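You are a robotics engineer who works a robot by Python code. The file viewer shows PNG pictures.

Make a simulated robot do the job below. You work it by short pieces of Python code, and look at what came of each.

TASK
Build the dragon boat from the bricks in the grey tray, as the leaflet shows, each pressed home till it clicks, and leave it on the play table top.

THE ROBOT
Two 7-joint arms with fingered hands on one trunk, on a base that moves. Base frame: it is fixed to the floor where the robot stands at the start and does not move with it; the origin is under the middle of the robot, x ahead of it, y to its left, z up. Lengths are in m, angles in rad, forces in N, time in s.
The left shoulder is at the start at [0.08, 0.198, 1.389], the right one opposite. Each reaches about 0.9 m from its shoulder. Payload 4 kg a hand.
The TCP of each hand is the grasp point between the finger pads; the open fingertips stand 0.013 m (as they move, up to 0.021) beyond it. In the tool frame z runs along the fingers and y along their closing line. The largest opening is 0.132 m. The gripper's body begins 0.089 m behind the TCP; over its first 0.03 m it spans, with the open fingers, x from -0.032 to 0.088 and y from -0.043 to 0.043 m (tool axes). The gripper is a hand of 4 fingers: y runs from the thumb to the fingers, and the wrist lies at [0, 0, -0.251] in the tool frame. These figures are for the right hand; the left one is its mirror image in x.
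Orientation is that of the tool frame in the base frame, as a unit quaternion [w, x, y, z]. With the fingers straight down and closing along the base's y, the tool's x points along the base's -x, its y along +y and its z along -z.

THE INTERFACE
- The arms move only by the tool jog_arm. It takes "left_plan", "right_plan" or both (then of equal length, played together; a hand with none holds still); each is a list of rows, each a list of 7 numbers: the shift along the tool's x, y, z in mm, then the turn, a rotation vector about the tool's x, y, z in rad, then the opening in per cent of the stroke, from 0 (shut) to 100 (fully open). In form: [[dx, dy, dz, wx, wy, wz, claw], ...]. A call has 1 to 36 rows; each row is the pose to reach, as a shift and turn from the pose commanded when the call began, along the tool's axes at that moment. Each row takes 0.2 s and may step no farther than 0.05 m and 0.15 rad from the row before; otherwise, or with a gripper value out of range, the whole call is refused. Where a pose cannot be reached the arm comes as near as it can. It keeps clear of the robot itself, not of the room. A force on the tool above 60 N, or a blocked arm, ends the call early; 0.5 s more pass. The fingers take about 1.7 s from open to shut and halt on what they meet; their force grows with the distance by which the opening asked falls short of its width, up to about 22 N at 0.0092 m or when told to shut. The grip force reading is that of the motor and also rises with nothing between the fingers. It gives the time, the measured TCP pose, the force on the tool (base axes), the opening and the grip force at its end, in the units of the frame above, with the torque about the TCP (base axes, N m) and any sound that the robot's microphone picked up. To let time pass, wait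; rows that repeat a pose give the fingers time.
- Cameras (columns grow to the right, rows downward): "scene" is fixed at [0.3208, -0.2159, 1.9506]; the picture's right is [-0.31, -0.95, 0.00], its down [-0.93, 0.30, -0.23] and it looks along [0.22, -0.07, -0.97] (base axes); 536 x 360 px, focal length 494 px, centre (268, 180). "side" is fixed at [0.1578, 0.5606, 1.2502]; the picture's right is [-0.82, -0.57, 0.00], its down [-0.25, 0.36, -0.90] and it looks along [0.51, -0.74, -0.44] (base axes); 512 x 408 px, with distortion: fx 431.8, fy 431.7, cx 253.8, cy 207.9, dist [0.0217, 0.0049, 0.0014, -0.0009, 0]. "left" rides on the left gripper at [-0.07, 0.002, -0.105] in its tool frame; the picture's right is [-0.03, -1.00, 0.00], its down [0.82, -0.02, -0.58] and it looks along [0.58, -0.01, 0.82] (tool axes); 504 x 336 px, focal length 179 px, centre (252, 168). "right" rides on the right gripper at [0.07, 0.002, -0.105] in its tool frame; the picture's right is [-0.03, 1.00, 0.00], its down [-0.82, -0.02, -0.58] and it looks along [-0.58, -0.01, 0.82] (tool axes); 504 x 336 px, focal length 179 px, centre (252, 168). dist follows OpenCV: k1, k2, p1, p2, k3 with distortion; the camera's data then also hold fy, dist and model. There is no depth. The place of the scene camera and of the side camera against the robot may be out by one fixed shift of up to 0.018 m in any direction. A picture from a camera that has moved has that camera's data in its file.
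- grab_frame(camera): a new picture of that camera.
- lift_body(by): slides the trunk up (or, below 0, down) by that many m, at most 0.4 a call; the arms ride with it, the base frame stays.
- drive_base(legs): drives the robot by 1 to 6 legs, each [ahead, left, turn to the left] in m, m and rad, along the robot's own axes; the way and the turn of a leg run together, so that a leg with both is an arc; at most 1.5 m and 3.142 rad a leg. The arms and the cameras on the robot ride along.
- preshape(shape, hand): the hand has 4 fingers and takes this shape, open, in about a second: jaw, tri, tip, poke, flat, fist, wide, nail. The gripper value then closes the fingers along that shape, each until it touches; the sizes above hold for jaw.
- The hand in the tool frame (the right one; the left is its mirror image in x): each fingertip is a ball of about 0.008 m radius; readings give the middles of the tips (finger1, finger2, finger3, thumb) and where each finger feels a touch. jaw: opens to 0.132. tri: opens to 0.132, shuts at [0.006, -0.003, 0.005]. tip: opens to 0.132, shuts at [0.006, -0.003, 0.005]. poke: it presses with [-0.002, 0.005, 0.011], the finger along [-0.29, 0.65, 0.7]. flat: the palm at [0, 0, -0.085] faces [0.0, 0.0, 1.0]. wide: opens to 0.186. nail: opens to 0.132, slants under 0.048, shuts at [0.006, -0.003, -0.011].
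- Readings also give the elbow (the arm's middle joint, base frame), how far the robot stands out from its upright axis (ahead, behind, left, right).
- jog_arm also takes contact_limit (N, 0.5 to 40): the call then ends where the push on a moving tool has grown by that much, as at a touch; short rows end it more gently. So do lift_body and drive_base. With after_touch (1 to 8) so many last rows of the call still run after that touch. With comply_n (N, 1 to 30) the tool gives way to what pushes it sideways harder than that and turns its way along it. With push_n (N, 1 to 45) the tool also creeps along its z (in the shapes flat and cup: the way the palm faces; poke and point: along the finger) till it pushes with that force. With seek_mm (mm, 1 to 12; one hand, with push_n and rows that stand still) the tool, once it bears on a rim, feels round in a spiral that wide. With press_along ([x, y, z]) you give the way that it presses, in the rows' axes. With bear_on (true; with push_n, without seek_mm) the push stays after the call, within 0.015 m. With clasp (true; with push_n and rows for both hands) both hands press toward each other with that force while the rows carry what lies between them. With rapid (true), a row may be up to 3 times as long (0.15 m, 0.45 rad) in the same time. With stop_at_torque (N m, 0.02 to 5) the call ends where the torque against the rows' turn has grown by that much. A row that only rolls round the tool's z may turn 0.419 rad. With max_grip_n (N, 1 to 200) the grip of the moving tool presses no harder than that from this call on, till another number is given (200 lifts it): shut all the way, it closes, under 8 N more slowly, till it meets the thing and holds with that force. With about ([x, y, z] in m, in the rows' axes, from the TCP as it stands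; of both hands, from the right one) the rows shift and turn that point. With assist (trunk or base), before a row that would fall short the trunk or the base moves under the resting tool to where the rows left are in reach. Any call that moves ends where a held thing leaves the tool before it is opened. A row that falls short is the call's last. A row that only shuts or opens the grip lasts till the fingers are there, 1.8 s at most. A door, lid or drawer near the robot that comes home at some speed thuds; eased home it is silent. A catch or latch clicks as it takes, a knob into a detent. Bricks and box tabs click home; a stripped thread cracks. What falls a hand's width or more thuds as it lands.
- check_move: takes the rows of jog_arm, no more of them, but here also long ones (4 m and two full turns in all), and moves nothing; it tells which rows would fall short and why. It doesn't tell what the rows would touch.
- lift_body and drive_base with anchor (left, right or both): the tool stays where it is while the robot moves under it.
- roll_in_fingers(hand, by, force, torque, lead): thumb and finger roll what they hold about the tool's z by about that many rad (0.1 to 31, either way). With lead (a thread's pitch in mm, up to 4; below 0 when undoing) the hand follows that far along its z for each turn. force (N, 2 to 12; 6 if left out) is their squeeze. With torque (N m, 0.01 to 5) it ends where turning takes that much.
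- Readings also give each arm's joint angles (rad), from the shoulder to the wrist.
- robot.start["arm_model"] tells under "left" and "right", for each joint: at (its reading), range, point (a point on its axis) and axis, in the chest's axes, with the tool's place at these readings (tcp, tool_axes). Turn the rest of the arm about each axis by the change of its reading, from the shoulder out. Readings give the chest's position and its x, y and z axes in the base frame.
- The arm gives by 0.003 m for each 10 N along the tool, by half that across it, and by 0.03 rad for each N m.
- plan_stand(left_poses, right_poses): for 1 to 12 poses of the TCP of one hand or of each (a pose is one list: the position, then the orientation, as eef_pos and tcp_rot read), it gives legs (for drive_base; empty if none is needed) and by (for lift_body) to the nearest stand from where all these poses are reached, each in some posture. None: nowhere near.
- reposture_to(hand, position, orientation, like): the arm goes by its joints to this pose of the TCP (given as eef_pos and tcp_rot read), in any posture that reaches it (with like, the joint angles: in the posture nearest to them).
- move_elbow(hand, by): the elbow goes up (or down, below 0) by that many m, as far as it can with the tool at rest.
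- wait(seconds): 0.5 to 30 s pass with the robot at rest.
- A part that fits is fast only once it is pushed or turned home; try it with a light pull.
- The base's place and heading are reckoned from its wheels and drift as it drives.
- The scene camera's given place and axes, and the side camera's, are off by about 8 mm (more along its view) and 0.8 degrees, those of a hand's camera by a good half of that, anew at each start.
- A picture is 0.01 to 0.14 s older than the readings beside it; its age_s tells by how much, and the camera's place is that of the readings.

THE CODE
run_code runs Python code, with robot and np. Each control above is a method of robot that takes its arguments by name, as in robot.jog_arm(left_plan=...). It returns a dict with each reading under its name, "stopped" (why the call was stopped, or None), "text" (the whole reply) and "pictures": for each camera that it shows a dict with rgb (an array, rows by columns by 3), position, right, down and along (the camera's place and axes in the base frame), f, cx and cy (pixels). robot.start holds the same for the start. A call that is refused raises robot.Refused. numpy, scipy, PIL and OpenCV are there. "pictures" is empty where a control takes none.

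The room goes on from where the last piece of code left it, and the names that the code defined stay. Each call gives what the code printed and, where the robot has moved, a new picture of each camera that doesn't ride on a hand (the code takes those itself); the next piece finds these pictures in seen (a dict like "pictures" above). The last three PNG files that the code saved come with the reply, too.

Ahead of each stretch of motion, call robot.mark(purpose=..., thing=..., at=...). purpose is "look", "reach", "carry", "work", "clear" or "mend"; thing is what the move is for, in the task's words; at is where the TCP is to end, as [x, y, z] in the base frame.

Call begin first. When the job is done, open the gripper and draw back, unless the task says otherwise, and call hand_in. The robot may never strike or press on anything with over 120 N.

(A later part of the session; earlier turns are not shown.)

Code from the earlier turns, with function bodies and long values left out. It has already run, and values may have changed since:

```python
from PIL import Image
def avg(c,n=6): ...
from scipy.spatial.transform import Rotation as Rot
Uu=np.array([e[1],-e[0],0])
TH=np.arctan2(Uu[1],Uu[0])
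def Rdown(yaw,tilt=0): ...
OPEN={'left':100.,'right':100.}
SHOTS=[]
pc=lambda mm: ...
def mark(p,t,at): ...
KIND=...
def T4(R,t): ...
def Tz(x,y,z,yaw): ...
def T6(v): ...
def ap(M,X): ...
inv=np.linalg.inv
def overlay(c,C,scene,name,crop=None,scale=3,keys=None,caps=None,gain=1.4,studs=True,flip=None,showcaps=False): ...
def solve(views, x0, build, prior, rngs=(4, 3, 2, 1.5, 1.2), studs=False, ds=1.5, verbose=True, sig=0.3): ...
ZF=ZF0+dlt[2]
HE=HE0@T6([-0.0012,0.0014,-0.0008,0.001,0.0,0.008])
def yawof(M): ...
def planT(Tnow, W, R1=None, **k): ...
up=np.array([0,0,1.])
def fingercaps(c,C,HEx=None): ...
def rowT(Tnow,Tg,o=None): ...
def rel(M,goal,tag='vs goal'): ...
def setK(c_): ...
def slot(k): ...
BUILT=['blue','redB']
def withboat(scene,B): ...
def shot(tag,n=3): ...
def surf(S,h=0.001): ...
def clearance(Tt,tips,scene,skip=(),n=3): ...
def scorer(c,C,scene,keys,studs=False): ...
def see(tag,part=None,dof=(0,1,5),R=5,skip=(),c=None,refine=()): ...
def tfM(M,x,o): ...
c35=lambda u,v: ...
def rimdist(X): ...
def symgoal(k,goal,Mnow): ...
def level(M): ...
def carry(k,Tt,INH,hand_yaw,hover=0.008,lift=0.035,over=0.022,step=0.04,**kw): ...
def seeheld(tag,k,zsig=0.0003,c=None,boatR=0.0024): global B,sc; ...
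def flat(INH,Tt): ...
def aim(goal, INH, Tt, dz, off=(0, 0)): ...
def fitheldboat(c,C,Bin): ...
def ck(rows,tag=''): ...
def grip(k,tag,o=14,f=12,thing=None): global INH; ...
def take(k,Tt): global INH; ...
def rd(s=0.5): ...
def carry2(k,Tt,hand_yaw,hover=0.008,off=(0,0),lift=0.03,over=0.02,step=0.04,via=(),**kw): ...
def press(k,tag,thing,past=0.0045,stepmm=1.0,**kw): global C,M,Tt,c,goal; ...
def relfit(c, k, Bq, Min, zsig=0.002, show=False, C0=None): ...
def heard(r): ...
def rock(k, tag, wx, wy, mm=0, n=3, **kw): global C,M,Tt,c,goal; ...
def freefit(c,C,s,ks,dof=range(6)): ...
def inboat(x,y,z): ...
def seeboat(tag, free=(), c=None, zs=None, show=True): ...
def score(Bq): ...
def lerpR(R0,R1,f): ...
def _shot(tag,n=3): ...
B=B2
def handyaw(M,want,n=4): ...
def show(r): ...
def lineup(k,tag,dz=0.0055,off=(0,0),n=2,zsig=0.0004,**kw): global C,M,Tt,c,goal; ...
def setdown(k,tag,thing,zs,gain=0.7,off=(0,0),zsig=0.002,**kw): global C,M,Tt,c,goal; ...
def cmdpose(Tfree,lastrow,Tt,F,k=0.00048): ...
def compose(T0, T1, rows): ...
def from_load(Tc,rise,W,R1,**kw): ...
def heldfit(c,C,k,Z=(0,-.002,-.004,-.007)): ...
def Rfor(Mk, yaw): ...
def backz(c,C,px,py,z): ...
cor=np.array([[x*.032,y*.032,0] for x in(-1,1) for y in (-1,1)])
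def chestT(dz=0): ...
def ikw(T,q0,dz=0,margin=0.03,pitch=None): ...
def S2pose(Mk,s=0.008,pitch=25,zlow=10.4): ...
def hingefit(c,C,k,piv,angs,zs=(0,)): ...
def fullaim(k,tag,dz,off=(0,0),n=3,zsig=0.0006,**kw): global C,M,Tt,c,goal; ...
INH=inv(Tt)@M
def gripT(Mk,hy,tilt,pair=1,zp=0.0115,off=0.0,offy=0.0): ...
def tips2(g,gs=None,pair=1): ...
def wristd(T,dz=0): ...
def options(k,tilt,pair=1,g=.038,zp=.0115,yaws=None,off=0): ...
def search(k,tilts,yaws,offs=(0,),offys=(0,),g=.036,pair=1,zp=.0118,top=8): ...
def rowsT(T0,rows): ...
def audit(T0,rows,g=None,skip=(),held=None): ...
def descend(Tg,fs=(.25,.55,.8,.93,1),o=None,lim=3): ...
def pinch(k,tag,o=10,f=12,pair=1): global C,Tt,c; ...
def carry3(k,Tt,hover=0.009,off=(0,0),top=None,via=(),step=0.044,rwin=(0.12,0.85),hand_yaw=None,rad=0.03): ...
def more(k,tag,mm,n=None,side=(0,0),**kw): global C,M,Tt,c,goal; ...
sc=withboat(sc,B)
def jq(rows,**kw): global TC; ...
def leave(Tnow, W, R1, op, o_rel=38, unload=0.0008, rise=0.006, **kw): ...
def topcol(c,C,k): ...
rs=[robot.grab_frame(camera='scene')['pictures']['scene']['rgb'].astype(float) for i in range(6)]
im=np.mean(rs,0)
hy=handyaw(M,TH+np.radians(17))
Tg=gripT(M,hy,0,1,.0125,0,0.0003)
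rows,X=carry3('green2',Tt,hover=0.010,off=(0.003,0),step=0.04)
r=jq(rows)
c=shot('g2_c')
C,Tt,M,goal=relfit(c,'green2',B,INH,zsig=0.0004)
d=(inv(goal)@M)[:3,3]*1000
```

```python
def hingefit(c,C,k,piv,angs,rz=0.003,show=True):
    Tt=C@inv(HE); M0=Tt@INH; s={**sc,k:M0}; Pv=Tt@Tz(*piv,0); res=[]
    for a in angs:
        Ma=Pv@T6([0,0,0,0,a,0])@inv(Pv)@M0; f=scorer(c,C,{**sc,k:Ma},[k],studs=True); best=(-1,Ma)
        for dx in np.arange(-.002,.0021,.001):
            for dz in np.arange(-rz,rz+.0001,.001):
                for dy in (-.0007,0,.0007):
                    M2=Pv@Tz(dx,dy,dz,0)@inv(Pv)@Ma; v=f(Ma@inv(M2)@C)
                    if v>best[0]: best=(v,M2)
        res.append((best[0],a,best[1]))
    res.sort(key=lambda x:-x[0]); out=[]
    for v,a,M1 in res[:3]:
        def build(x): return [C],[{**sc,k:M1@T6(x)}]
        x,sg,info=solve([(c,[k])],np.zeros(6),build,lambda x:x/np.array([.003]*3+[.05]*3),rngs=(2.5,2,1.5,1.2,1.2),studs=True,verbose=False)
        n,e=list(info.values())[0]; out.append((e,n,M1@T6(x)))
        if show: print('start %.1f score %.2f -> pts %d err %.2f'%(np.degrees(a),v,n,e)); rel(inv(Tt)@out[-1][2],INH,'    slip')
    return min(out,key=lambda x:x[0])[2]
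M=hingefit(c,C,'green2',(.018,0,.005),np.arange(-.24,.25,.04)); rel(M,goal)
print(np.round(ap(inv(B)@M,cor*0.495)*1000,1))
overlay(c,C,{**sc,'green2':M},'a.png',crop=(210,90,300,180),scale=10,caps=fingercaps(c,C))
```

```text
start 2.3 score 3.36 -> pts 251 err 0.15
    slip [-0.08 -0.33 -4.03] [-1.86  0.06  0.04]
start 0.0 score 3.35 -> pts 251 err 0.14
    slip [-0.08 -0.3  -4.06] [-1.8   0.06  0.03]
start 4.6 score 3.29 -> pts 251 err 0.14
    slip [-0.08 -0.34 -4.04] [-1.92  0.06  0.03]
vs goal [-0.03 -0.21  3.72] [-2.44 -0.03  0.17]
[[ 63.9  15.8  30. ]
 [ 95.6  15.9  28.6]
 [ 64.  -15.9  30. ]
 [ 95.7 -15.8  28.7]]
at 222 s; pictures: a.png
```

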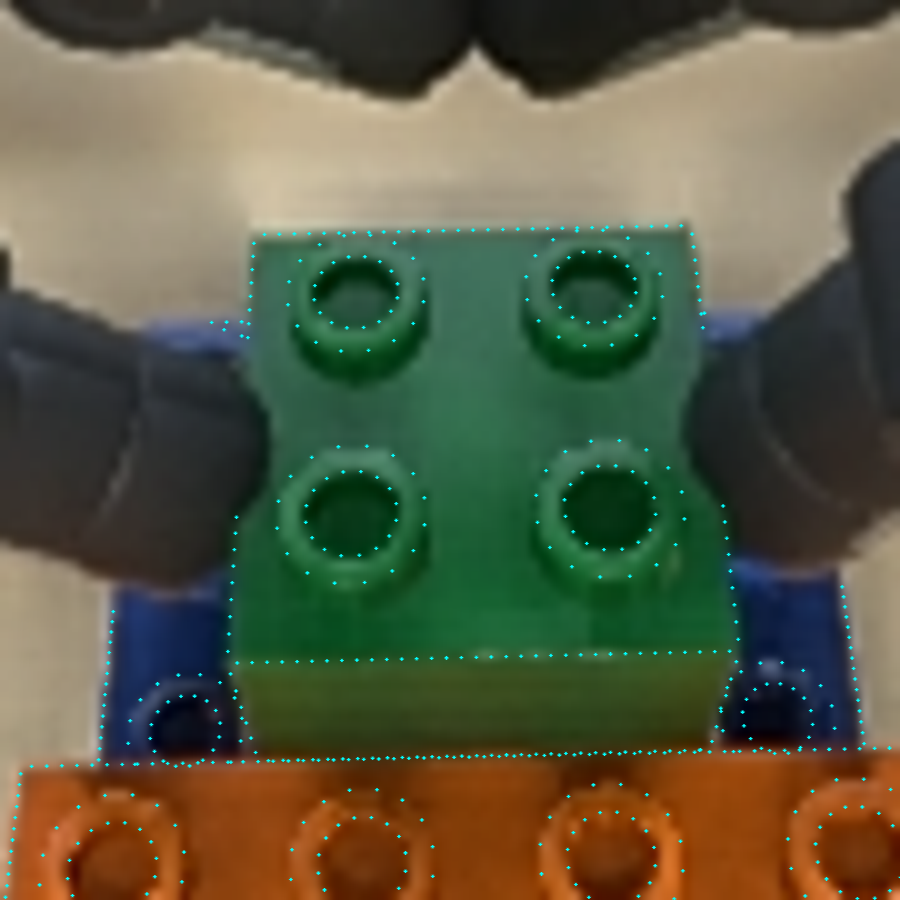

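```python
INH=inv(Tt)@M; TC=Tz(0,0,-0.001,0)@Tt
mark('work','green 2x2 brick',Tt[:3,3]-up*0.0035)
r=more('green2','g2_p',12,side=(-1.5,1.0))
```

```text
gap 0.0233 grip 12.1 F [-1.4, 0.1, 14.9] z 39.8 None ['heard: click']
  tips [[0.0178, 0.0217, 0.0037], [-0.0184, 0.0062, -0.0007], [-0.0184, -0.0059, -0.0006], [0.0194, -0.0201, 0.0057]]
  touch [[0.018, 0.0178, 0.0055], None, None, [0.0181, -0.0146, 0.006]]
g2_p tool in boat [97.45 -0.62 45.05] dev [-0.7 -0.5  1.2] {'blue': (90, 0.13), 'orangeL': (576, 0.13), 'green2': (226, 0.18)}
   slip [ 0.08 -0.4   1.99] [ 0.59  0.01 -0.15]
   vs goal [ 0.09 -0.94  0.62] [-1.9  -0.28 -0.1 ]
at 224 s; pictures: scene, side
```

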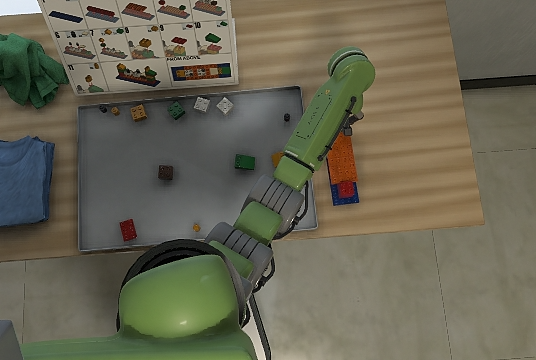

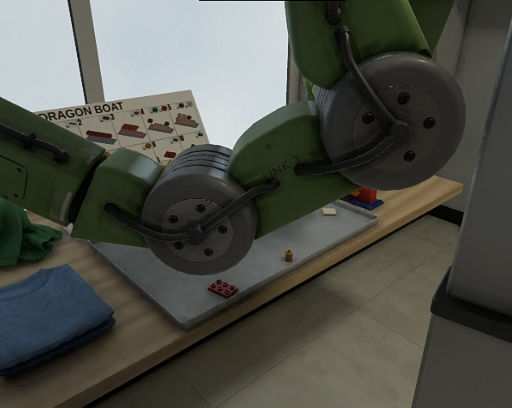

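```python
keep=INH.copy(); cg=[s for s in SHOTS if s['tag']=='g2_g'][0]; cc=[s for s in SHOTS if s['tag']=='g2_c'][0]
INH=inv(Tt)@Tt@keep@Tz(0.00008,0.0003,0.00406,0)
setK(cc); Cc=relfit(cc,'green2',B,keep)[0]
Mc=hingefit(cc,Cc,'green2',(.018,0,.005),np.arange(-.08,.09,.04),rz=0.005)
INH=keep; setK(c)
ims=[overlay(x,C,{},None,(190,100,320,190),5) for x in (cg,cc)]
Image.fromarray(np.hstack(ims)).save('a.png')
```

```text
g2_c tool in boat [97.32 -3.04 53.74] dev [ 0.2 -1.8  0.7] {'blue': (78, 0.2), 'redA': (4, 0.32), 'orangeL': (567, 0.14), 'green2': (254, 0.16)}
   slip [-0.02 -0.4  -0.03] [-0.97 -0.05  0.45]
   vs goal [ 2.01 -1.1   7.25] [-3.35  0.11 -0.24]
start 2.3 score 3.36 -> pts 250 err 0.12
    slip [-0.11 -0.96 -3.99] [-1.76 -0.06  0.46]
start 0.0 score 3.35 -> pts 250 err 0.13
    slip [-0.07 -0.9  -4.07] [-1.65 -0.16  0.42]
start 4.6 score 3.28 -> pts 251 err 0.12
    slip [-0.11 -0.99 -4.  ] [-1.84 -0.07  0.46]
at 224 s; pictures: a.png
```

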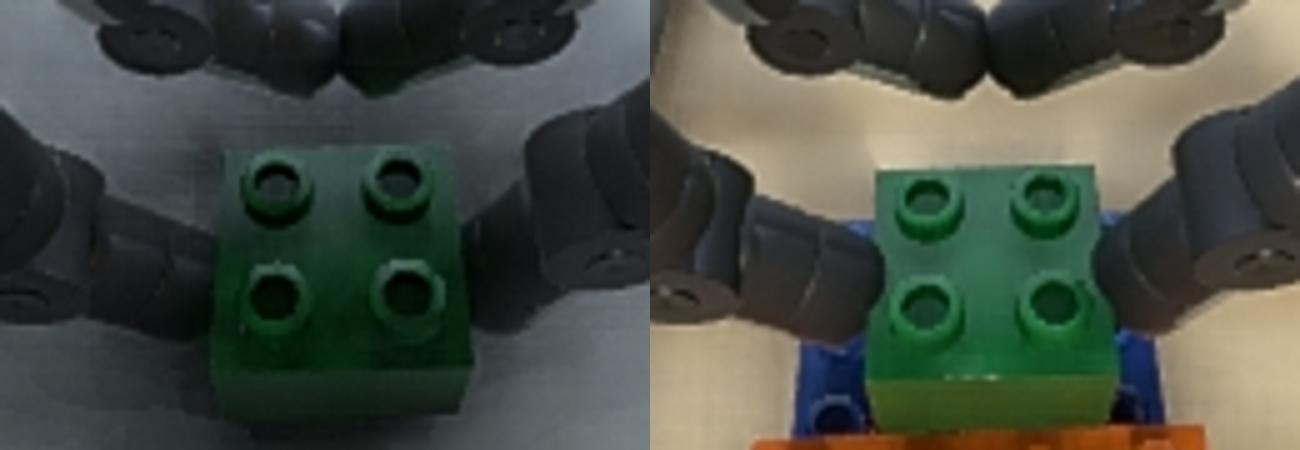

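```python
BUILT.append('green2'); sc=withboat(sc,B)
def leafdist(T):
    # gripper body and fingers against the leaflet (a plane leaning back 60 deg from u=0.905)
    P_=np.array([[x,y,z] for x in (-.035,.088) for y in (-.046,.046) for z in (-.089,-.14)]+[[x,y,z] for x in(-.03,.03) for y,z in ((-.06,-.04),(.06,-.04),(-.035,.013),(.035,.013))])
    X_=ap(T,P_); u,z=X_@Uu,X_[:,2]-0.7612; return round(float(((0.905-u)*np.sin(np.radians(60))+z*np.cos(np.radians(60))).min()*1000))
for k in ('white1','white2'):
    search(k,(6,12,18,24),(-115,-25,65,155) if k=='white1' else (-139,-49,41,131),g=.037,zp=.011,top=7); print()
search('brown',(24,),(-7,83,-97),g=.037,zp=.011)
for k in ('green1','yellow'):
    for pr in (1,-1): print(k,pr); search(k,(0,12,24) if pr==1 else (0,-10),(-147,-57,33,123) if k=='green1' else (-166,-76,14,104),g=.037,zp=.011,top=3,pair=pr)
```

```text
(3.2, -25, 24, 0, 0, ('white2', 3.2), ('rim', 3.5))
(0.0, -25, 18, 0, 0, ('rim', 1.4), ('rim', 0.0))
(-3.6, -25, 12, 0, 0, ('rim', -2.1), ('rim', -3.6))
(-3.7, 155, 6, 0, 0, ('green1', -3.7), ('white2', -1.5))
(-4.2, 155, 12, 0, 0, ('white2', -4.2), ('white2', -2.5))
(-5.3, 155, 18, 0, 0, ('white2', -5.3), ('white2', -3.5))
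(-6.6, 155, 24, 0, 0, ('white2', -6.6), ('white2', -4.3))

(3.1, -139, 6, 0, 0, ('rim', 3.1), ('rim', 5.6))
(2.4, -139, 12, 0, 0, ('rim', 2.4), ('rim', 4.7))
(1.5, -139, 18, 0, 0, ('rim', 1.5), ('rim', 3.7))
(1.4, -49, 24, 0, 0, ('white1', 1.4), ('white1', 1.4))
(1.0, -49, 18, 0, 0, ('rim', 1.0), ('rim', 1.7))
(0.6, -139, 24, 0, 0, ('rim', 0.6), ('rim', 2.7))
(-1.2, 131, 24, 0, 0, ('white1', -1.2), ('rim', 5.3))

(98.0, -7, 24, 0, 0, ('redplate', 98.0), ('green1', 98.4))
(87.7, -97, 24, 0, 0, ('redplate', 87.7), ('redplate', 89.2))
(85.0, 83, 24, 0, 0, ('redplate', 85.0), ('green1', 89.1))
green1 1
(3.6, 33, 24, 0, 0, ('rim', 4.5), ('rim', 3.6))
(2.1, -147, 24, 0, 0, ('rim', 2.1), ('rim', 3.8))
(0.7, -147, 12, 0, 0, ('white1', 0.7), ('rim', 6.2))
green1 -1
(3.8, 33, -10, 0, 0, ('white1', 3.8), ('rim', 6.5))
(2.1, 33, 0, 0, 0, ('white1', 2.1), ('rim', 8.2))
(-1.6, -57, 0, 0, 0, ('rim', -1.6), ('rim', 1.8))
yellow 1
(12.6, -166, 0, 0, 0, ('rim', 12.6), ('rim', 13.8))
(10.4, -166, 12, 0, 0, ('rim', 10.4), ('rim', 11.3))
(7.6, -166, 24, 0, 0, ('rim', 7.6), ('rim', 8.2))
yellow -1
(12.2, 14, 0, 0, 0, ('yround1', 12.2), ('rim', 13.8))
(9.6, 14, -10, 0, 0, ('yround1', 9.6), ('rim', 11.7))
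(-4.8, -166, -10, 0, 0, ('rim', -4.1), ('rim', -4.8))
at 224 s; pictures: none, as the robot has not moved
```

```python
def letgo(k,thing,o=38,unload=0.002,check=True):
    global c,C,Tt,TC
    T1=Tz(0,0,unload,0)@Tt; mark('clear',thing,T1[:3,3]+up*0.03)
    r=jq([rowT(TC,T1),rowT(TC,T1,pc(o))])
    c,C,Tt,S_=seeboat(k+'_free',[k],zs=(0,0.0015)); TC=Tt.copy(); return S_
def goto(k,thing,tag,hy,tilt,top,pair=1,zp=.011,off=0,via=(),hov=0.028,o=38,rwin=(0.12,0.85),step=0.044,refine=(),run=True,top2=0.826,owin=(0,1)):
    global c,C,Tt,TC
    Tg=gripT(sc[k],hy,tilt,pair,zp,off); X=Tg[:3,3]+up*hov; p=TC[:3,3]
    rows=planT(TC,[[p[0],p[1],top]]+list(via)+[[X[0],X[1],max(top2,X[2]+0.012)],X],Tg[:3,:3],op=pc(o),rwin=rwin,owin=owin,rad=0.025,step=step)
    audit(TC,rows); print('leaflet',min(leafdist(T) for T in rowsT(TC,rows)),leafdist(Tg))
    if not run: return rows
    mark('reach',thing,Tg[:3,3]); r=jq(rows)
    c,C,Tt=see(tag,k,refine=refine); TC=Tt.copy()
    overlay(c,C,sc,'a.png',crop=(100,40,420,320),scale=3,caps=fingercaps(c,C)); return r
S_=letgo('green2','green 2x2 brick')
hy=handyaw(sc['white1'],TH+np.radians(-25))
r=goto('white1','white 2x2 brick','w1_h',hy,22,0.842,refine=('white2','green1'))
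```

```text
gap 0.0373 grip 0.0 F [0.6, 0.5, 0.0] z 42.9 None []
  tips [[0.0184, 0.0274, 0.0046], [-0.0174, 0.0261, 0.0051], [-0.0183, -0.0257, 0.005], [0.0184, -0.0273, 0.0048]]
  touch None
green2_free tool in boat [97.02 -1.47 46.84] dev [-0.6 -2.2  0.9] {'blue': (151, 0.14), 'orangeL': (581, 0.13), 'green2': (246, 0.14)}
   green2 vs slot [-0.38 -0.01  0.54] [-0.19  0.31  0.17]
11 rows; min wrist dist 0.471 clear [3.5, 16.0, 17.4, '-', '-', '-', '-', 22.3, 20.2, 18.6, 13.5] ('green2', 3.5)
 every row is in reach
leaflet 23 9
gap 0.0376 grip 0.0 F [-0.9, -0.2, -0.6] z 48.6 None []
  tips [[0.0184, 0.0274, 0.0046], [-0.0176, 0.0271, 0.0053], [-0.0181, -0.0272, 0.005], [0.0184, -0.0273, 0.0048]]
  touch None
pts 770 med|e| 0.180 inl 0.90
white2 moved [-0.96  1.08  0.  ] [ 0.    0.   -0.08]
green1 moved [-0.49  0.7   0.  ] [0.   0.   0.01]
white1 moved [-1.28 -0.32  0.  ] [0.   0.   0.29]
tool uv [ 0.8637 -0.0182] over floor 48.8 z [ 0.3027 -0.2328 -0.9242] dev [ 1.9  0.5 -0.2]
  in tool [30.77 -1.56 40.07] yaw -89.79
at 229 s; pictures: scene, side, a.png
```

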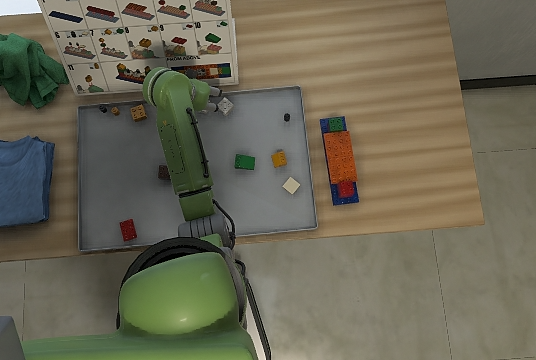

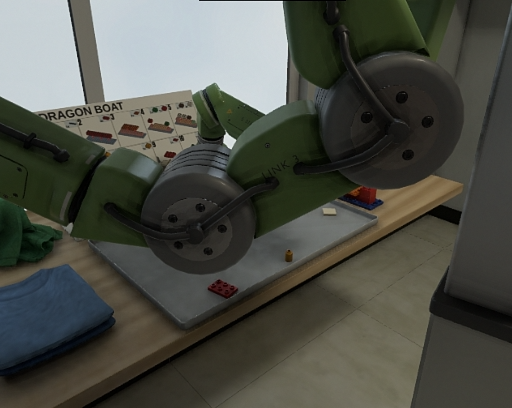

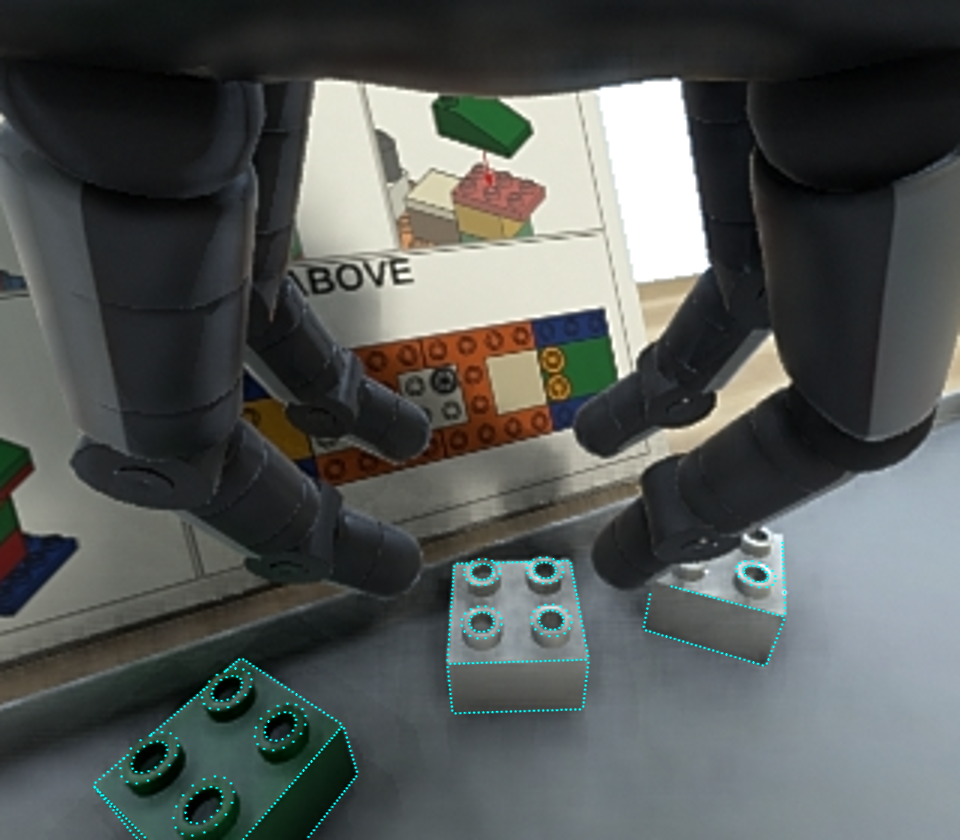

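```python
def pick(k,tag,hy0,tilt,pair=1,zp=.011,off=0,offy=0.0003,o=10,f=12):
    global c,C,Tt,TC
    M=sc[k]; hy=handyaw(M,hy0) if KIND[k][0]!='round' else hy0; Tg=gripT(M,hy,tilt,pair,zp,off,offy)
    print(clearance(Tg,tips2(OPEN['right']*.00132),sc,skip=(k,),n=3))
    r=descend(Tg)
    if r['stopped']:
        c,C,Tt=see(tag,k); TC=Tt.copy()
    else:
        r=pinch(k,tag,o,f,pair); TC=Tt.copy()
    overlay(c,C,sc,'a.png',crop=(150,80,370,260),scale=4,caps=fingercaps(c,C)); return r
r=pick('white1','w1_g',hy,22,zp=.0112)
```

```text
[('white2', 2.6), ('rim', 3.9), ('green1', 7.1)]
gap 0.0376 grip 0.0 F [-0.2, -0.3, 0.2] z 21.1 None []
  tips [[0.0184, 0.0274, 0.0046], [-0.0176, 0.0271, 0.0053], [-0.0181, -0.0272, 0.005], [0.0184, -0.0273, 0.0048]]
  touch None
gap 0.022 grip 12.2 F [-0.9, 0.0, -0.2] z 21.5 None []
  tips [[0.0179, 0.0216, 0.005], [-0.0183, 0.0076, -0.0009], [-0.0181, -0.0055, 0.0004], [0.0187, -0.0198, 0.0047]]
  touch [[0.0175, 0.016, 0.0049], None, None, [0.0183, -0.0157, 0.0046]]
pts 701 med|e| 0.189 inl 0.89
white1 moved [-1.64 -0.44  0.98] [ 0.    0.24 -0.  ]
tool uv [ 0.8644 -0.0196] over floor 22.6 z [ 0.2962 -0.2203 -0.9294] dev [ 2.5  0.3 -0.1]
  in tool [21.74  0.76 14.63] yaw -89.83
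pivot in part [ 0.7 -0.1 10.3]
at 232 s; pictures: scene, side, a.png
```

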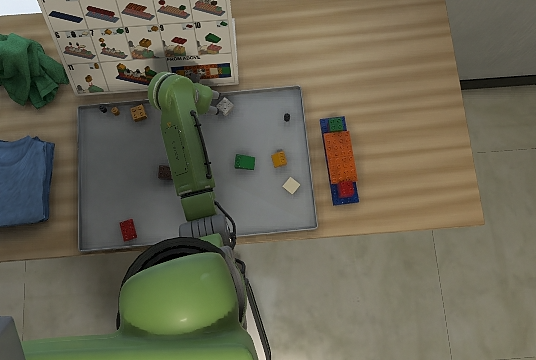

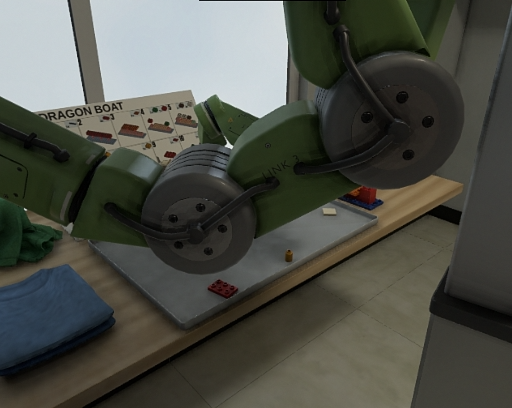

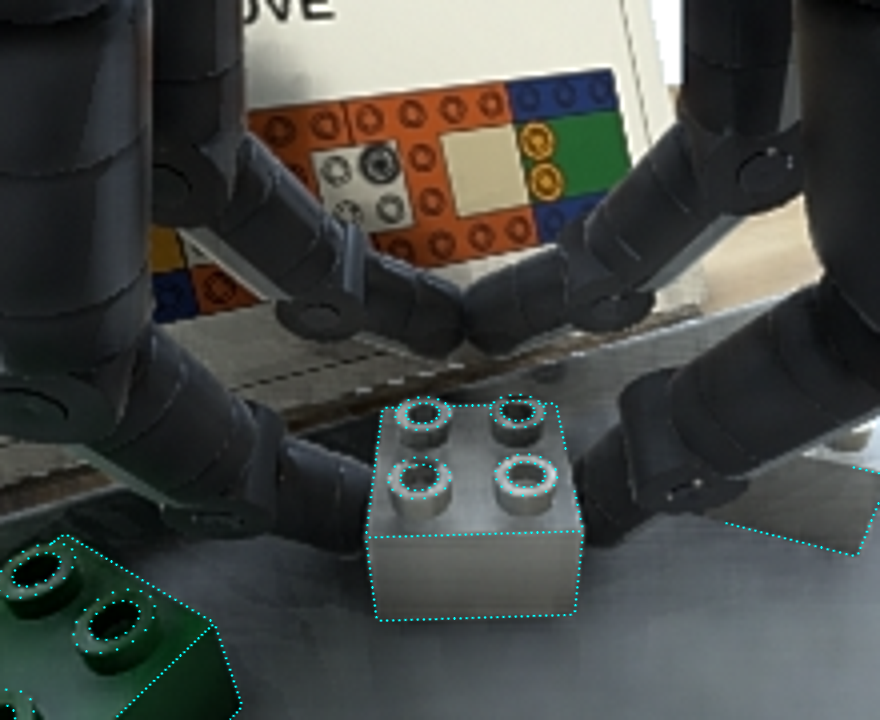

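```python
def take(k,Tt,bias=0.0005):
    global INH
    Mk=level(sc[k]); v=Mk[:3,3]+up*0.019-(Tt@HE)[:3,3]; v/=abs(v[2]); dz=np.clip(Mk[2,3]-ZF,-0.0005,bias); Mk[:3,3]+=v*dz
    INH=inv(Tt)@Mk; del sc[k]; print('INH',np.round(INH[:3,3]*1000,2))
def checkheld(k,tag,pair=1,crop=(150,60,370,290)):
    global c,C,Tt,M,goal,INH,TC
    c=shot(tag); C,Tt,M,goal=relfit(c,k,B,INH,zsig=0.0015); TC=Tt.copy()
    def build(x): return [C],[{**sc,k:M@T6(x)}]
    x,sg,info=solve([(c,[k])],np.zeros(6),build,lambda x:x/1e-5,rngs=(1.5,),studs=True,verbose=False); e=list(info.values())[0][1]
    if e>0.3:
        print('poor fit %.2f, searching'%e); M=hingefit(c,C,k,(.018*pair,0,.005),np.arange(-.2,.21,.04),rz=0.006); INH=inv(Tt)@M; goal=symgoal(k,B@slot(k),M); rel(M,goal)
    overlay(c,C,{**sc,k:M},'a.png',crop=crop,scale=4,caps=fingercaps(c,C)); return e
take('white1',Tt)
rows,X=carry3('white1',Tt,hover=0.012,off=(0.004,0),top=0.843,step=0.044)
audit(Tt,rows,g=0.022)
mark('carry','white 2x2 brick',X); r=jq(rows); print(r['right_joint angles'])
e=checkheld('white1','w1_c')
```

```text
INH [21.39  0.75 15.31]
top 0.843 hand yaw 0.5
under ['-', '-', 23, 24, '-', '-', '-', 29, '-', 22, 23, 16, 8]
13 rows; min wrist dist 0.398 clear [9.6, 20.8, '-', '-', '-', '-', '-', '-', '-', 23.9, '-', 18.2, 9.9] ('white2', 9.6)
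 every row is in reach
gap 0.0222 grip 12.2 F [-0.2, 0.0, 0.0] z 61.5 None []
  tips [[0.0179, 0.0216, 0.005], [-0.0183, 0.0076, -0.0009], [-0.0181, -0.0055, 0.0004], [0.0187, -0.0198, 0.0047]]
  touch [[0.0176, 0.0157, 0.0053], None, None, [0.0181, -0.0153, 0.0051]]
[1.237, -0.12, 0.358, 1.691, 2.731, 2.133, -0.124]
w1_c tool in boat [-32.1   -3.29  66.67] dev [-0.9 -1.4  0.8] {'blue': (231, 0.21), 'redC': (60, 0.18), 'orangeR': (182, 0.17), 'orangeL': (158, 0.29), 'red22': (285, 0.25), 'green2': (16, 0.19), 'white1': (267, 0.17)}
   slip [ 0.19 -0.56  0.41] [-0.09  0.09 -0.03]
   vs goal [ 2.65  1.13 12.95] [-0.06 -0.01 -0.46]
at 235 s; pictures: scene, side, a.png
```

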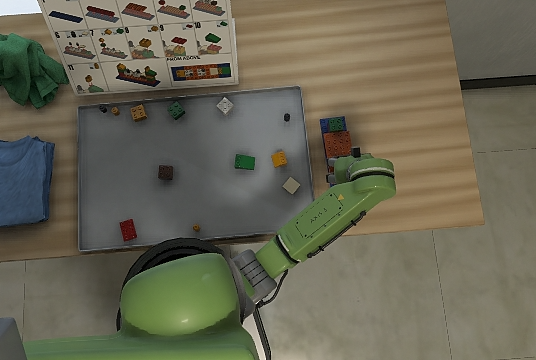

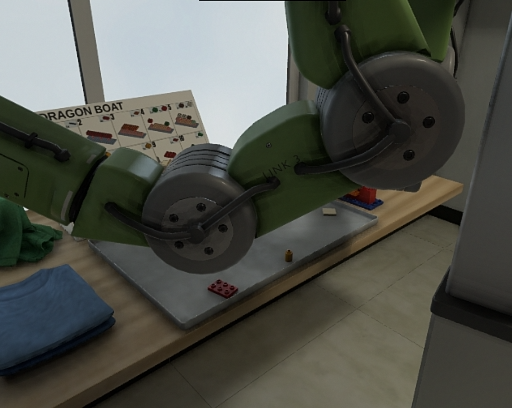

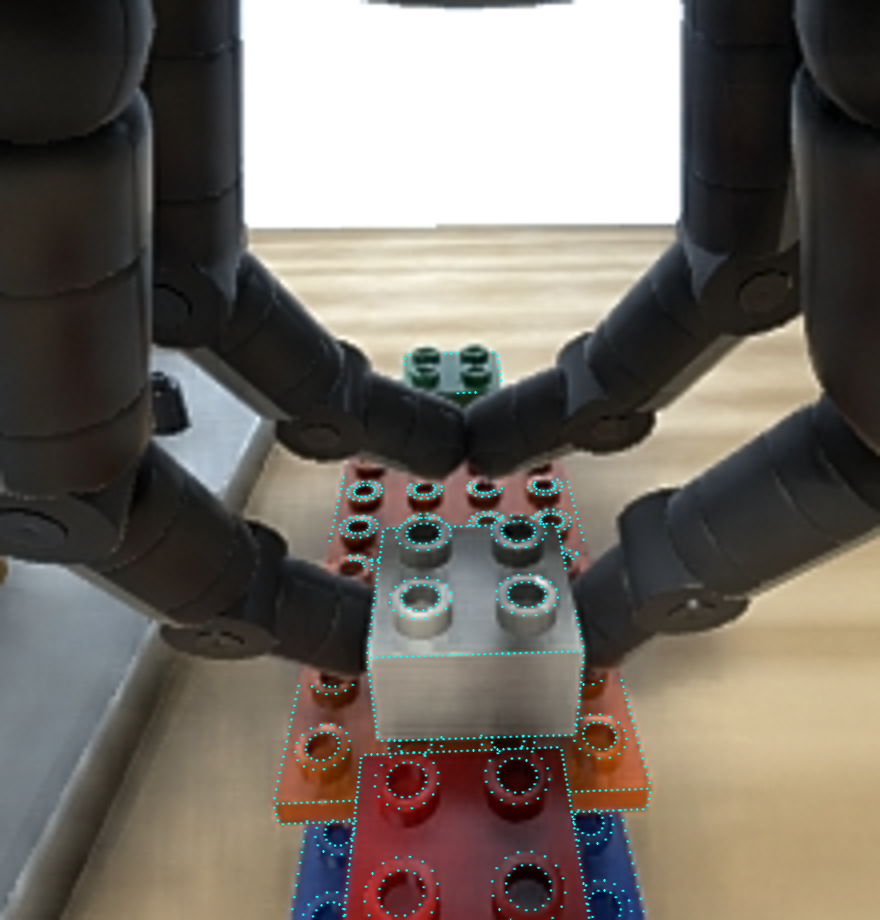

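```python
def boff(x,y=0): return tuple((goal[:3,:3].T@(B[:3,0]*x+B[:3,1]*y))[:2])
def bshow():
    d=B[:3,:3].T@(M[:3,3]-goal[:3,3])*1000; w=np.degrees(B[:3,:3].T@Rot.from_matrix(M[:3,:3]@goal[:3,:3].T).as_rotvec()); print('   in boat axes: off',np.round(d,2),'turn',np.round(w,2)); return d,w
INH=inv(Tt)@Tz(0,0,-0.0004,0)@M
lineup('white1','w1_l',dz=0.006,off=boff(0.0004),n=3,zsig=0.0015); TC=Tt.copy(); bshow()
```

```text
move [ 3.106  2.77   5.814 -0.003 -0.    -0.008]
gap 0.0222 grip 11.9 F [0.2, 0.5, 0.4] z 55.3 None []
  tips [[0.0179, 0.0216, 0.005], [-0.0183, 0.0076, -0.0009], [-0.0181, -0.0055, 0.0004], [0.0187, -0.0198, 0.0047]]
  touch [[0.0179, 0.0164, 0.005], None, None, [0.0191, -0.0152, 0.0052]]
w1_l tool in boat [-33.05  -0.23  59.72] dev [-0.7 -1.8  1.3] {'blue': (255, 0.16), 'redC': (63, 0.18), 'orangeR': (196, 0.2), 'orangeL': (117, 0.29), 'red22': (290, 0.23), 'green2': (34, 0.2), 'white1': (233, 0.15)}
   slip [ 0.01 -0.04  0.38] [-0.04  0.01 -0.11]
   vs goal [-0.3   0.12  5.99] [-0.13  0.09 -0.07]
   INH vs goal [-0.31  0.16  5.61] [-0.09  0.08  0.04]
   in boat axes: off [0.12 0.3  5.99] turn [ 0.09  0.13 -0.07]
at 236 s; pictures: scene, side
```

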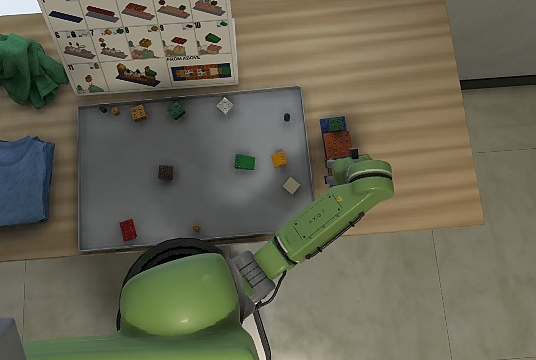

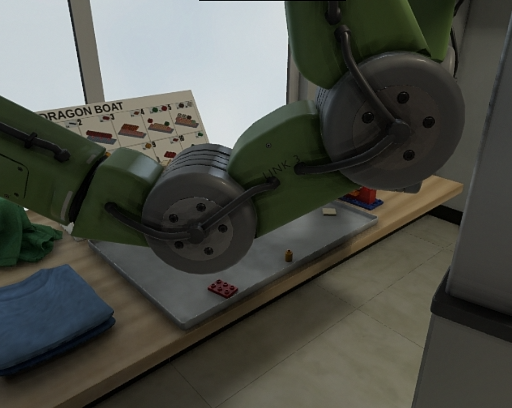

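```python
r=setdown('white1','w1_p','white 2x2 brick',(4.8,3.8,2.5,1,-0.5,-2,-3.5,-5),gain=0.3); bshow()
```

```text
gap 0.0221 grip 11.9 F [0.5, 1.0, 10.8] z 51.4 None []
  tips [[0.0179, 0.0216, 0.005], [-0.0183, 0.0076, -0.0009], [-0.0181, -0.0055, 0.0004], [0.0186, -0.0202, 0.0048]]
  touch [[0.019, 0.0171, 0.0064], None, None, [0.0176, -0.0163, 0.0066]]
w1_p tool in boat [-33.75  -0.74  54.71] dev [-1.1 -2.2  0.2] {'blue': (289, 0.17), 'redC': (67, 0.16), 'orangeR': (240, 0.22), 'orangeL': (66, 0.35), 'red22': (264, 0.23), 'green2': (41, 0.2), 'white1': (225, 0.21)}
   slip [-0.12 -0.54  1.75] [ 0.61  0.08 -0.07]
   vs goal [ 0.15 -1.11  2.36] [ 0.47 -0.04 -0.03]
   in boat axes: off [-1.11 -0.15  2.36] turn [-0.04 -0.47 -0.03]
at 238 s; pictures: scene, side
```

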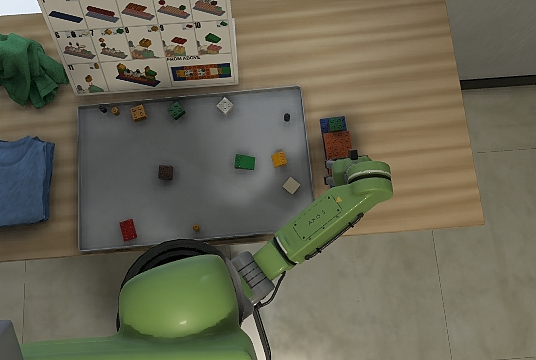

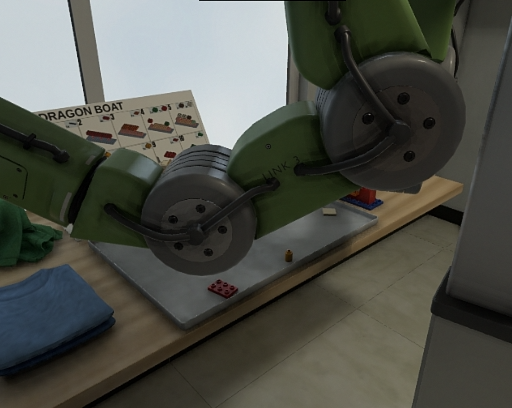

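```python
r=more('white1','w1_p2',7,side=(0.5,0.8)); bshow()
```

```text
gap 0.0226 grip 12.0 F [-0.2, 0.2, 22.4] z 50.1 None []
  tips [[0.0182, 0.0216, 0.0055], [-0.0183, 0.0076, -0.0009], [-0.0181, -0.0055, 0.0004], [0.0186, -0.0202, 0.0048]]
  touch [[0.0205, 0.0192, 0.0067], None, None, [0.0177, -0.0166, 0.0076]]
w1_p2 tool in boat [-33.57  -0.91  54.13] dev [-1.4 -2.2  0.9] {'blue': (290, 0.16), 'redC': (66, 0.16), 'orangeR': (246, 0.25), 'orangeL': (61, 0.36), 'red22': (292, 0.19), 'green2': (41, 0.11), 'white1': (231, 0.15)}
   slip [-0.53 -0.34  1.93] [0.27 0.26 0.34]
   vs goal [ 0.03 -0.71  1.95] [ 0.13 -0.35  0.18]
   in boat axes: off [-0.71 -0.03  1.95] turn [-0.35 -0.13  0.18]
at 239 s; pictures: scene, side
```

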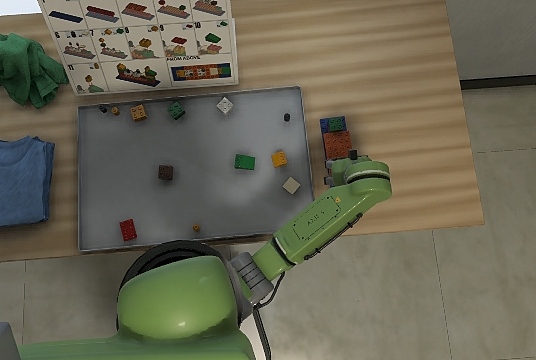

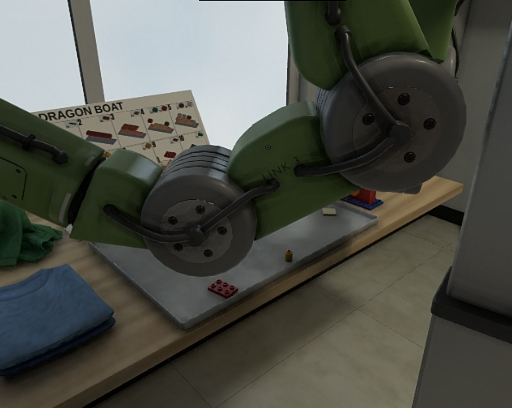

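```python
def overtop(k,thing,top,pair=1,at=(0,0),o=38,tilt=None,unload=0.002,clear=0.013,released=False):
    # let go, bring one shut pair over the point 'at' (boat axes) of the part; top = height of what it presses on, over the part's bottom
    global c,C,Tt,TC,S_
    T1=Tz(0,0,unload,0)@Tt; R0=Tt[:3,:3]; R1=R0 if tilt is None else Rdown(yawof(B),np.radians(tilt))
    S=B@slot(k); P_=S[:3,3]+B[:3,0]*at[0]+B[:3,1]*at[1]+up*(top+clear); T2=T4(R1,P_-R1@np.array([.018*pair,0,.005]))
    rows=[] if released else [rowT(TC,T1),rowT(TC,T1,pc(o))]
    for f,g in ((.2,0),(.6,.15),(.92,.6),(1,1)):
        X_=T1[:3,3]+(T2[:3,3]-T1[:3,3])*np.array([g,g,f]); rows.append(rowT(TC,T4(lerpR(R0,R1,g),X_),pc(o)))
    rows.append(rowT(TC,T2,0)); mark('work',thing,T2[:3,3]-up*0.005)
    r=jq(rows,max_grip_n=12); c,C,Tt,S_=seeboat(k+'_top',[k],zs=(0.001,0.0025,0.004)); TC=Tt.copy()
    print('pivot vs aim',np.round(B[:3,:3].T@(ap(Tt,[.018*pair,0,.005])-P_)*1000,1)); return P_
def pushtop(k,P_,F,pair=1,n=7,comp=(-0.3,0.7),down=2.5):
    global c,C,Tt,TC,S_
    R=Tt[:3,:3]; e=P_-ap(Tt,[.018*pair,0,.005]); e[2]=0; d=R.T@(-up); cv=R.T@(B[:3,0]*comp[0]+B[:3,1]*comp[1])*F/20
    rows=[list(R.T@e*1000+d*down+cv*min(1,i/3))+[0,0,0,0] for i in range(n)]; Tf=Tt.copy()
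    r=jq(rows,push_n=F,press_along=[float(x) for x in d]); c,C,Tt,S_=seeboat(k+'_pushed',[k],zs=(0,0.0015))
    TC=Tf@T6(list(np.array(rows[-1][:3])/1000)+[0,0,0]); TC[2,3]=Tt[2,3]-0.0006*r['right_force'][2]; return r
P_=overtop('white1','white 2x2 brick',0.0235+0.0015)
r=pushtop('white1',P_,22)
```

```text
gap 0.0 grip 12.0 F [0.6, 0.8, 1.0] z 77.7 None []
  tips [[0.0177, 0.005, 0.0061], [-0.0168, 0.0047, 0.0053], [-0.0174, -0.0058, 0.0049], [0.0181, -0.006, 0.0048]]
  touch None
white1_top tool in boat [-33.3   -0.07  81.39] dev [-1.2 -1.   0.6] {'blue': (190, 0.16), 'redC': (58, 0.23), 'orangeR': (221, 0.14), 'orangeL': (26, 0.21), 'red22': (254, 0.25), 'green2': (7, 0.1), 'white1': (125, 0.16)}
   white1 vs slot [-1.12  0.14  2.34] [0.1  0.07 0.19]
pivot vs aim [-0.2 -0.2  0.1]
gap 0.0 grip 12.2 F [-0.5, 0.2, 21.6] z 69.2 None ['heard: click']
  tips [[0.0186, 0.0055, 0.0056], [-0.0168, 0.0047, 0.0053], [-0.0171, -0.0046, 0.0049], [0.018, -0.0034, 0.0041]]
  touch None
white1_pushed tool in boat [-33.24  -0.36  72.76] dev [-1.5 -0.9 -0.1] {'blue': (210, 0.17), 'redC': (56, 0.18), 'orangeR': (202, 0.15), 'orangeL': (97, 0.34), 'red22': (252, 0.24), 'green2': (17, 0.28), 'white1': (87, 0.21)}
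   white1 vs slot [-0.98  0.08  0.79] [0.1  0.01 0.46]
at 245 s; pictures: scene, side
```

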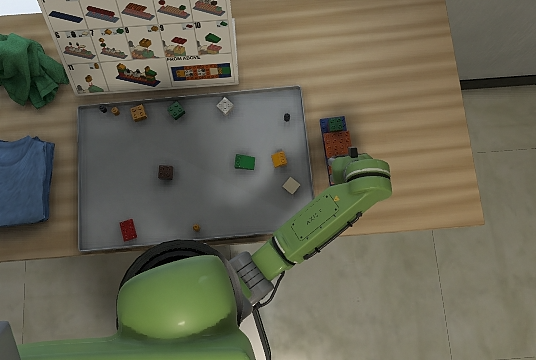

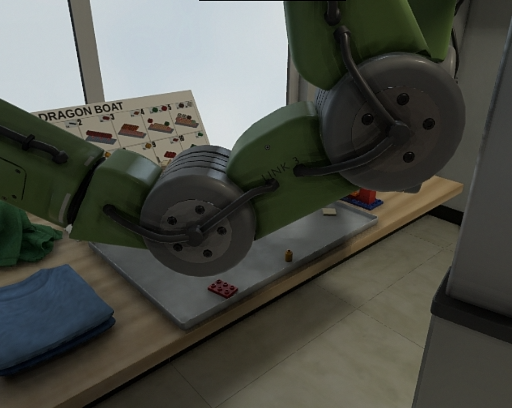

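```python
BUILT.append('white1'); sc=withboat(sc,B)
def goto(k,thing,tag,hy,tilt,top,pair=1,zp=.011,off=0,via=(),hov=0.028,o=38,rwin=(0.12,0.85),step=0.044,refine=(),run=True,top2=0.826,owin=(0,1),rise=0):
    global c,C,Tt,TC
    Tg=gripT(sc[k],hy,tilt,pair,zp,off); X=Tg[:3,3]+up*hov; p=TC[:3,3]; W=[[p[0],p[1],top]]+list(via)+[[X[0],X[1],max(top2,X[2]+0.012)],X]
    kw=dict(op=pc(o),rwin=rwin,owin=owin,rad=0.025,step=step)
    rows=from_load(TC,rise,W,Tg[:3,:3],**kw) if rise else planT(TC,W,Tg[:3,:3],**kw)
    audit(TC,rows); print('leaflet',min(leafdist(T) for T in rowsT(TC,rows)),leafdist(Tg))
    if not run: return rows
    mark('reach',thing,Tg[:3,3]); r=jq(rows)
    c,C,Tt=see(tag,k,refine=refine); TC=Tt.copy()
    overlay(c,C,sc,'a.png',crop=(100,40,420,320),scale=3,caps=fingercaps(c,C)); return r
search('white2',(22,),(-49,),offs=(-.002,0),g=.037,zp=.011)
hy=handyaw(sc['white2'],TH+np.radians(-49))
r=goto('white2','white 2x2 brick','w2_h',hy,22,0.850,rise=Tt[2,3]-TC[2,3]+0.006,owin=(0.1,0.8),top2=0.832)
```

```text
(3.0, -49, 22, 0, 0, ('rim', 3.0), ('rim', 3.9))
(2.6, -49, 22, -0.002, 0, ('rim', 2.6), ('rim', 4.6))
13 rows; min wrist dist 0.396 clear [-4.9, 3.5, 10.6, 13.3, '-', '-', '-', '-', '-', '-', '-', 20.3, 13.5] ('white1', -4.9)
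 every row is in reach
leaflet 32 18
gap 0.0385 grip 0.1 F [0.2, -0.4, 1.6] z 49.6 None []
  tips [[0.0183, 0.0269, 0.0049], [-0.0171, 0.0271, 0.0051], [-0.0182, -0.027, 0.0049], [0.0184, -0.0268, 0.0047]]
  touch None
pts 692 med|e| 0.293 inl 0.69
white2 moved [-0.79  0.86  0.  ] [0.   0.   0.06]
tool uv [ 0.8515 -0.0766] over floor 49.3 z [ 0.1742 -0.3323 -0.9269] dev [ 2.6  0.8 -1.2]
  in tool [28.57 -3.27 41.68] yaw -179.48
at 248 s; pictures: scene, side, a.png
```

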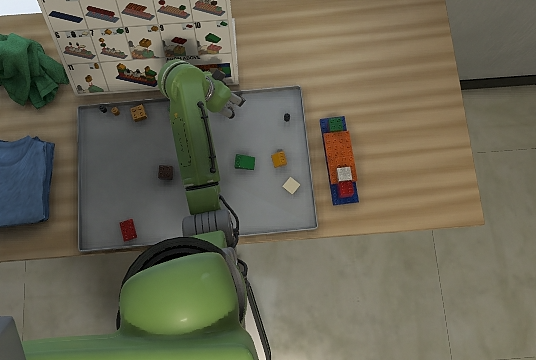

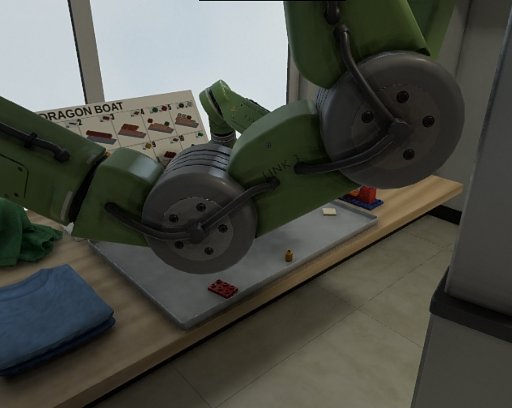

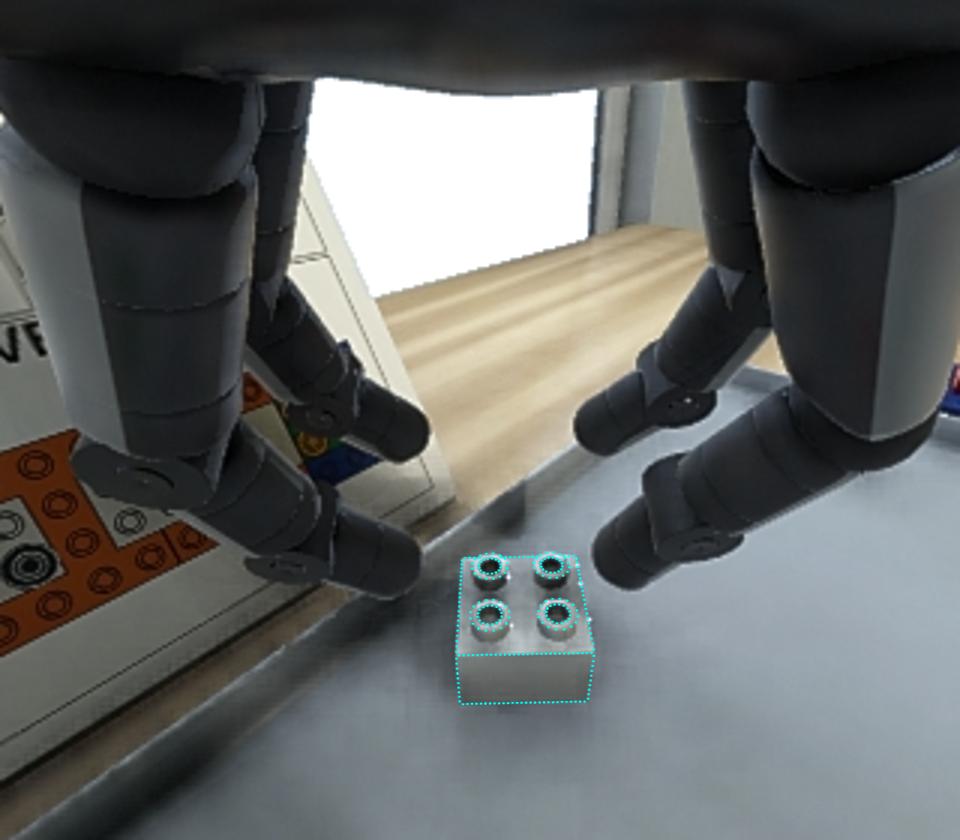

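```python
r=pick('white2','w2_g',hy,22,zp=.0112)
assert not r['stopped'] and r['right_finger_force']>8
take('white2',Tt)
rows,X=carry3('white2',Tt,hover=0.010,off=(0.001,0),top=0.846,step=0.044)
audit(Tt,rows,g=0.022)
```

```text
[('rim', 2.6), ('green1', 59.1), ('gslope', 78.1)]
gap 0.0385 grip 0.1 F [-1.1, -0.4, 0.0] z 23.9 None []
  tips [[0.0183, 0.0269, 0.0049], [-0.0171, 0.0271, 0.0051], [-0.0182, -0.027, 0.0049], [0.0184, -0.0268, 0.0047]]
  touch None
gap 0.025 grip 12.5 F [0.7, -0.3, 0.3] z 24.0 None []
  tips [[0.0174, 0.021, 0.0054], [-0.0178, 0.0058, 0.0003], [-0.018, -0.0066, -0.0003], [0.0178, -0.0204, 0.0055]]
  touch [[0.0177, 0.0155, 0.0049], None, None, [0.0181, -0.0147, 0.0055]]
pts 587 med|e| 0.195 inl 0.84
white2 moved [ 3.92 -6.25  0.4 ] [-0.14  0.41 -0.13]
tool uv [ 0.8493 -0.0907] over floor 22.5 z [ 0.1837 -0.3228 -0.9285] dev [-1.7 -5.7 -1. ]
  in tool [23.08  0.41 14.56] yaw 179.61
pivot in part [ 1.1 -0.5 10.8]
INH [22.81  0.4  15.1 ]
top 0.846 hand yaw -0.1
under ['-', '-', '-', '-', '-', '-', '-', '-', 25, 15, 6]
11 rows; min wrist dist 0.420 clear [12.0, '-', '-', '-', '-', '-', '-', '-', '-', 17.6, 8.3] ('orangeL', 8.3)
 every row is in reach
at 251 s; pictures: scene, side, a.png
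```

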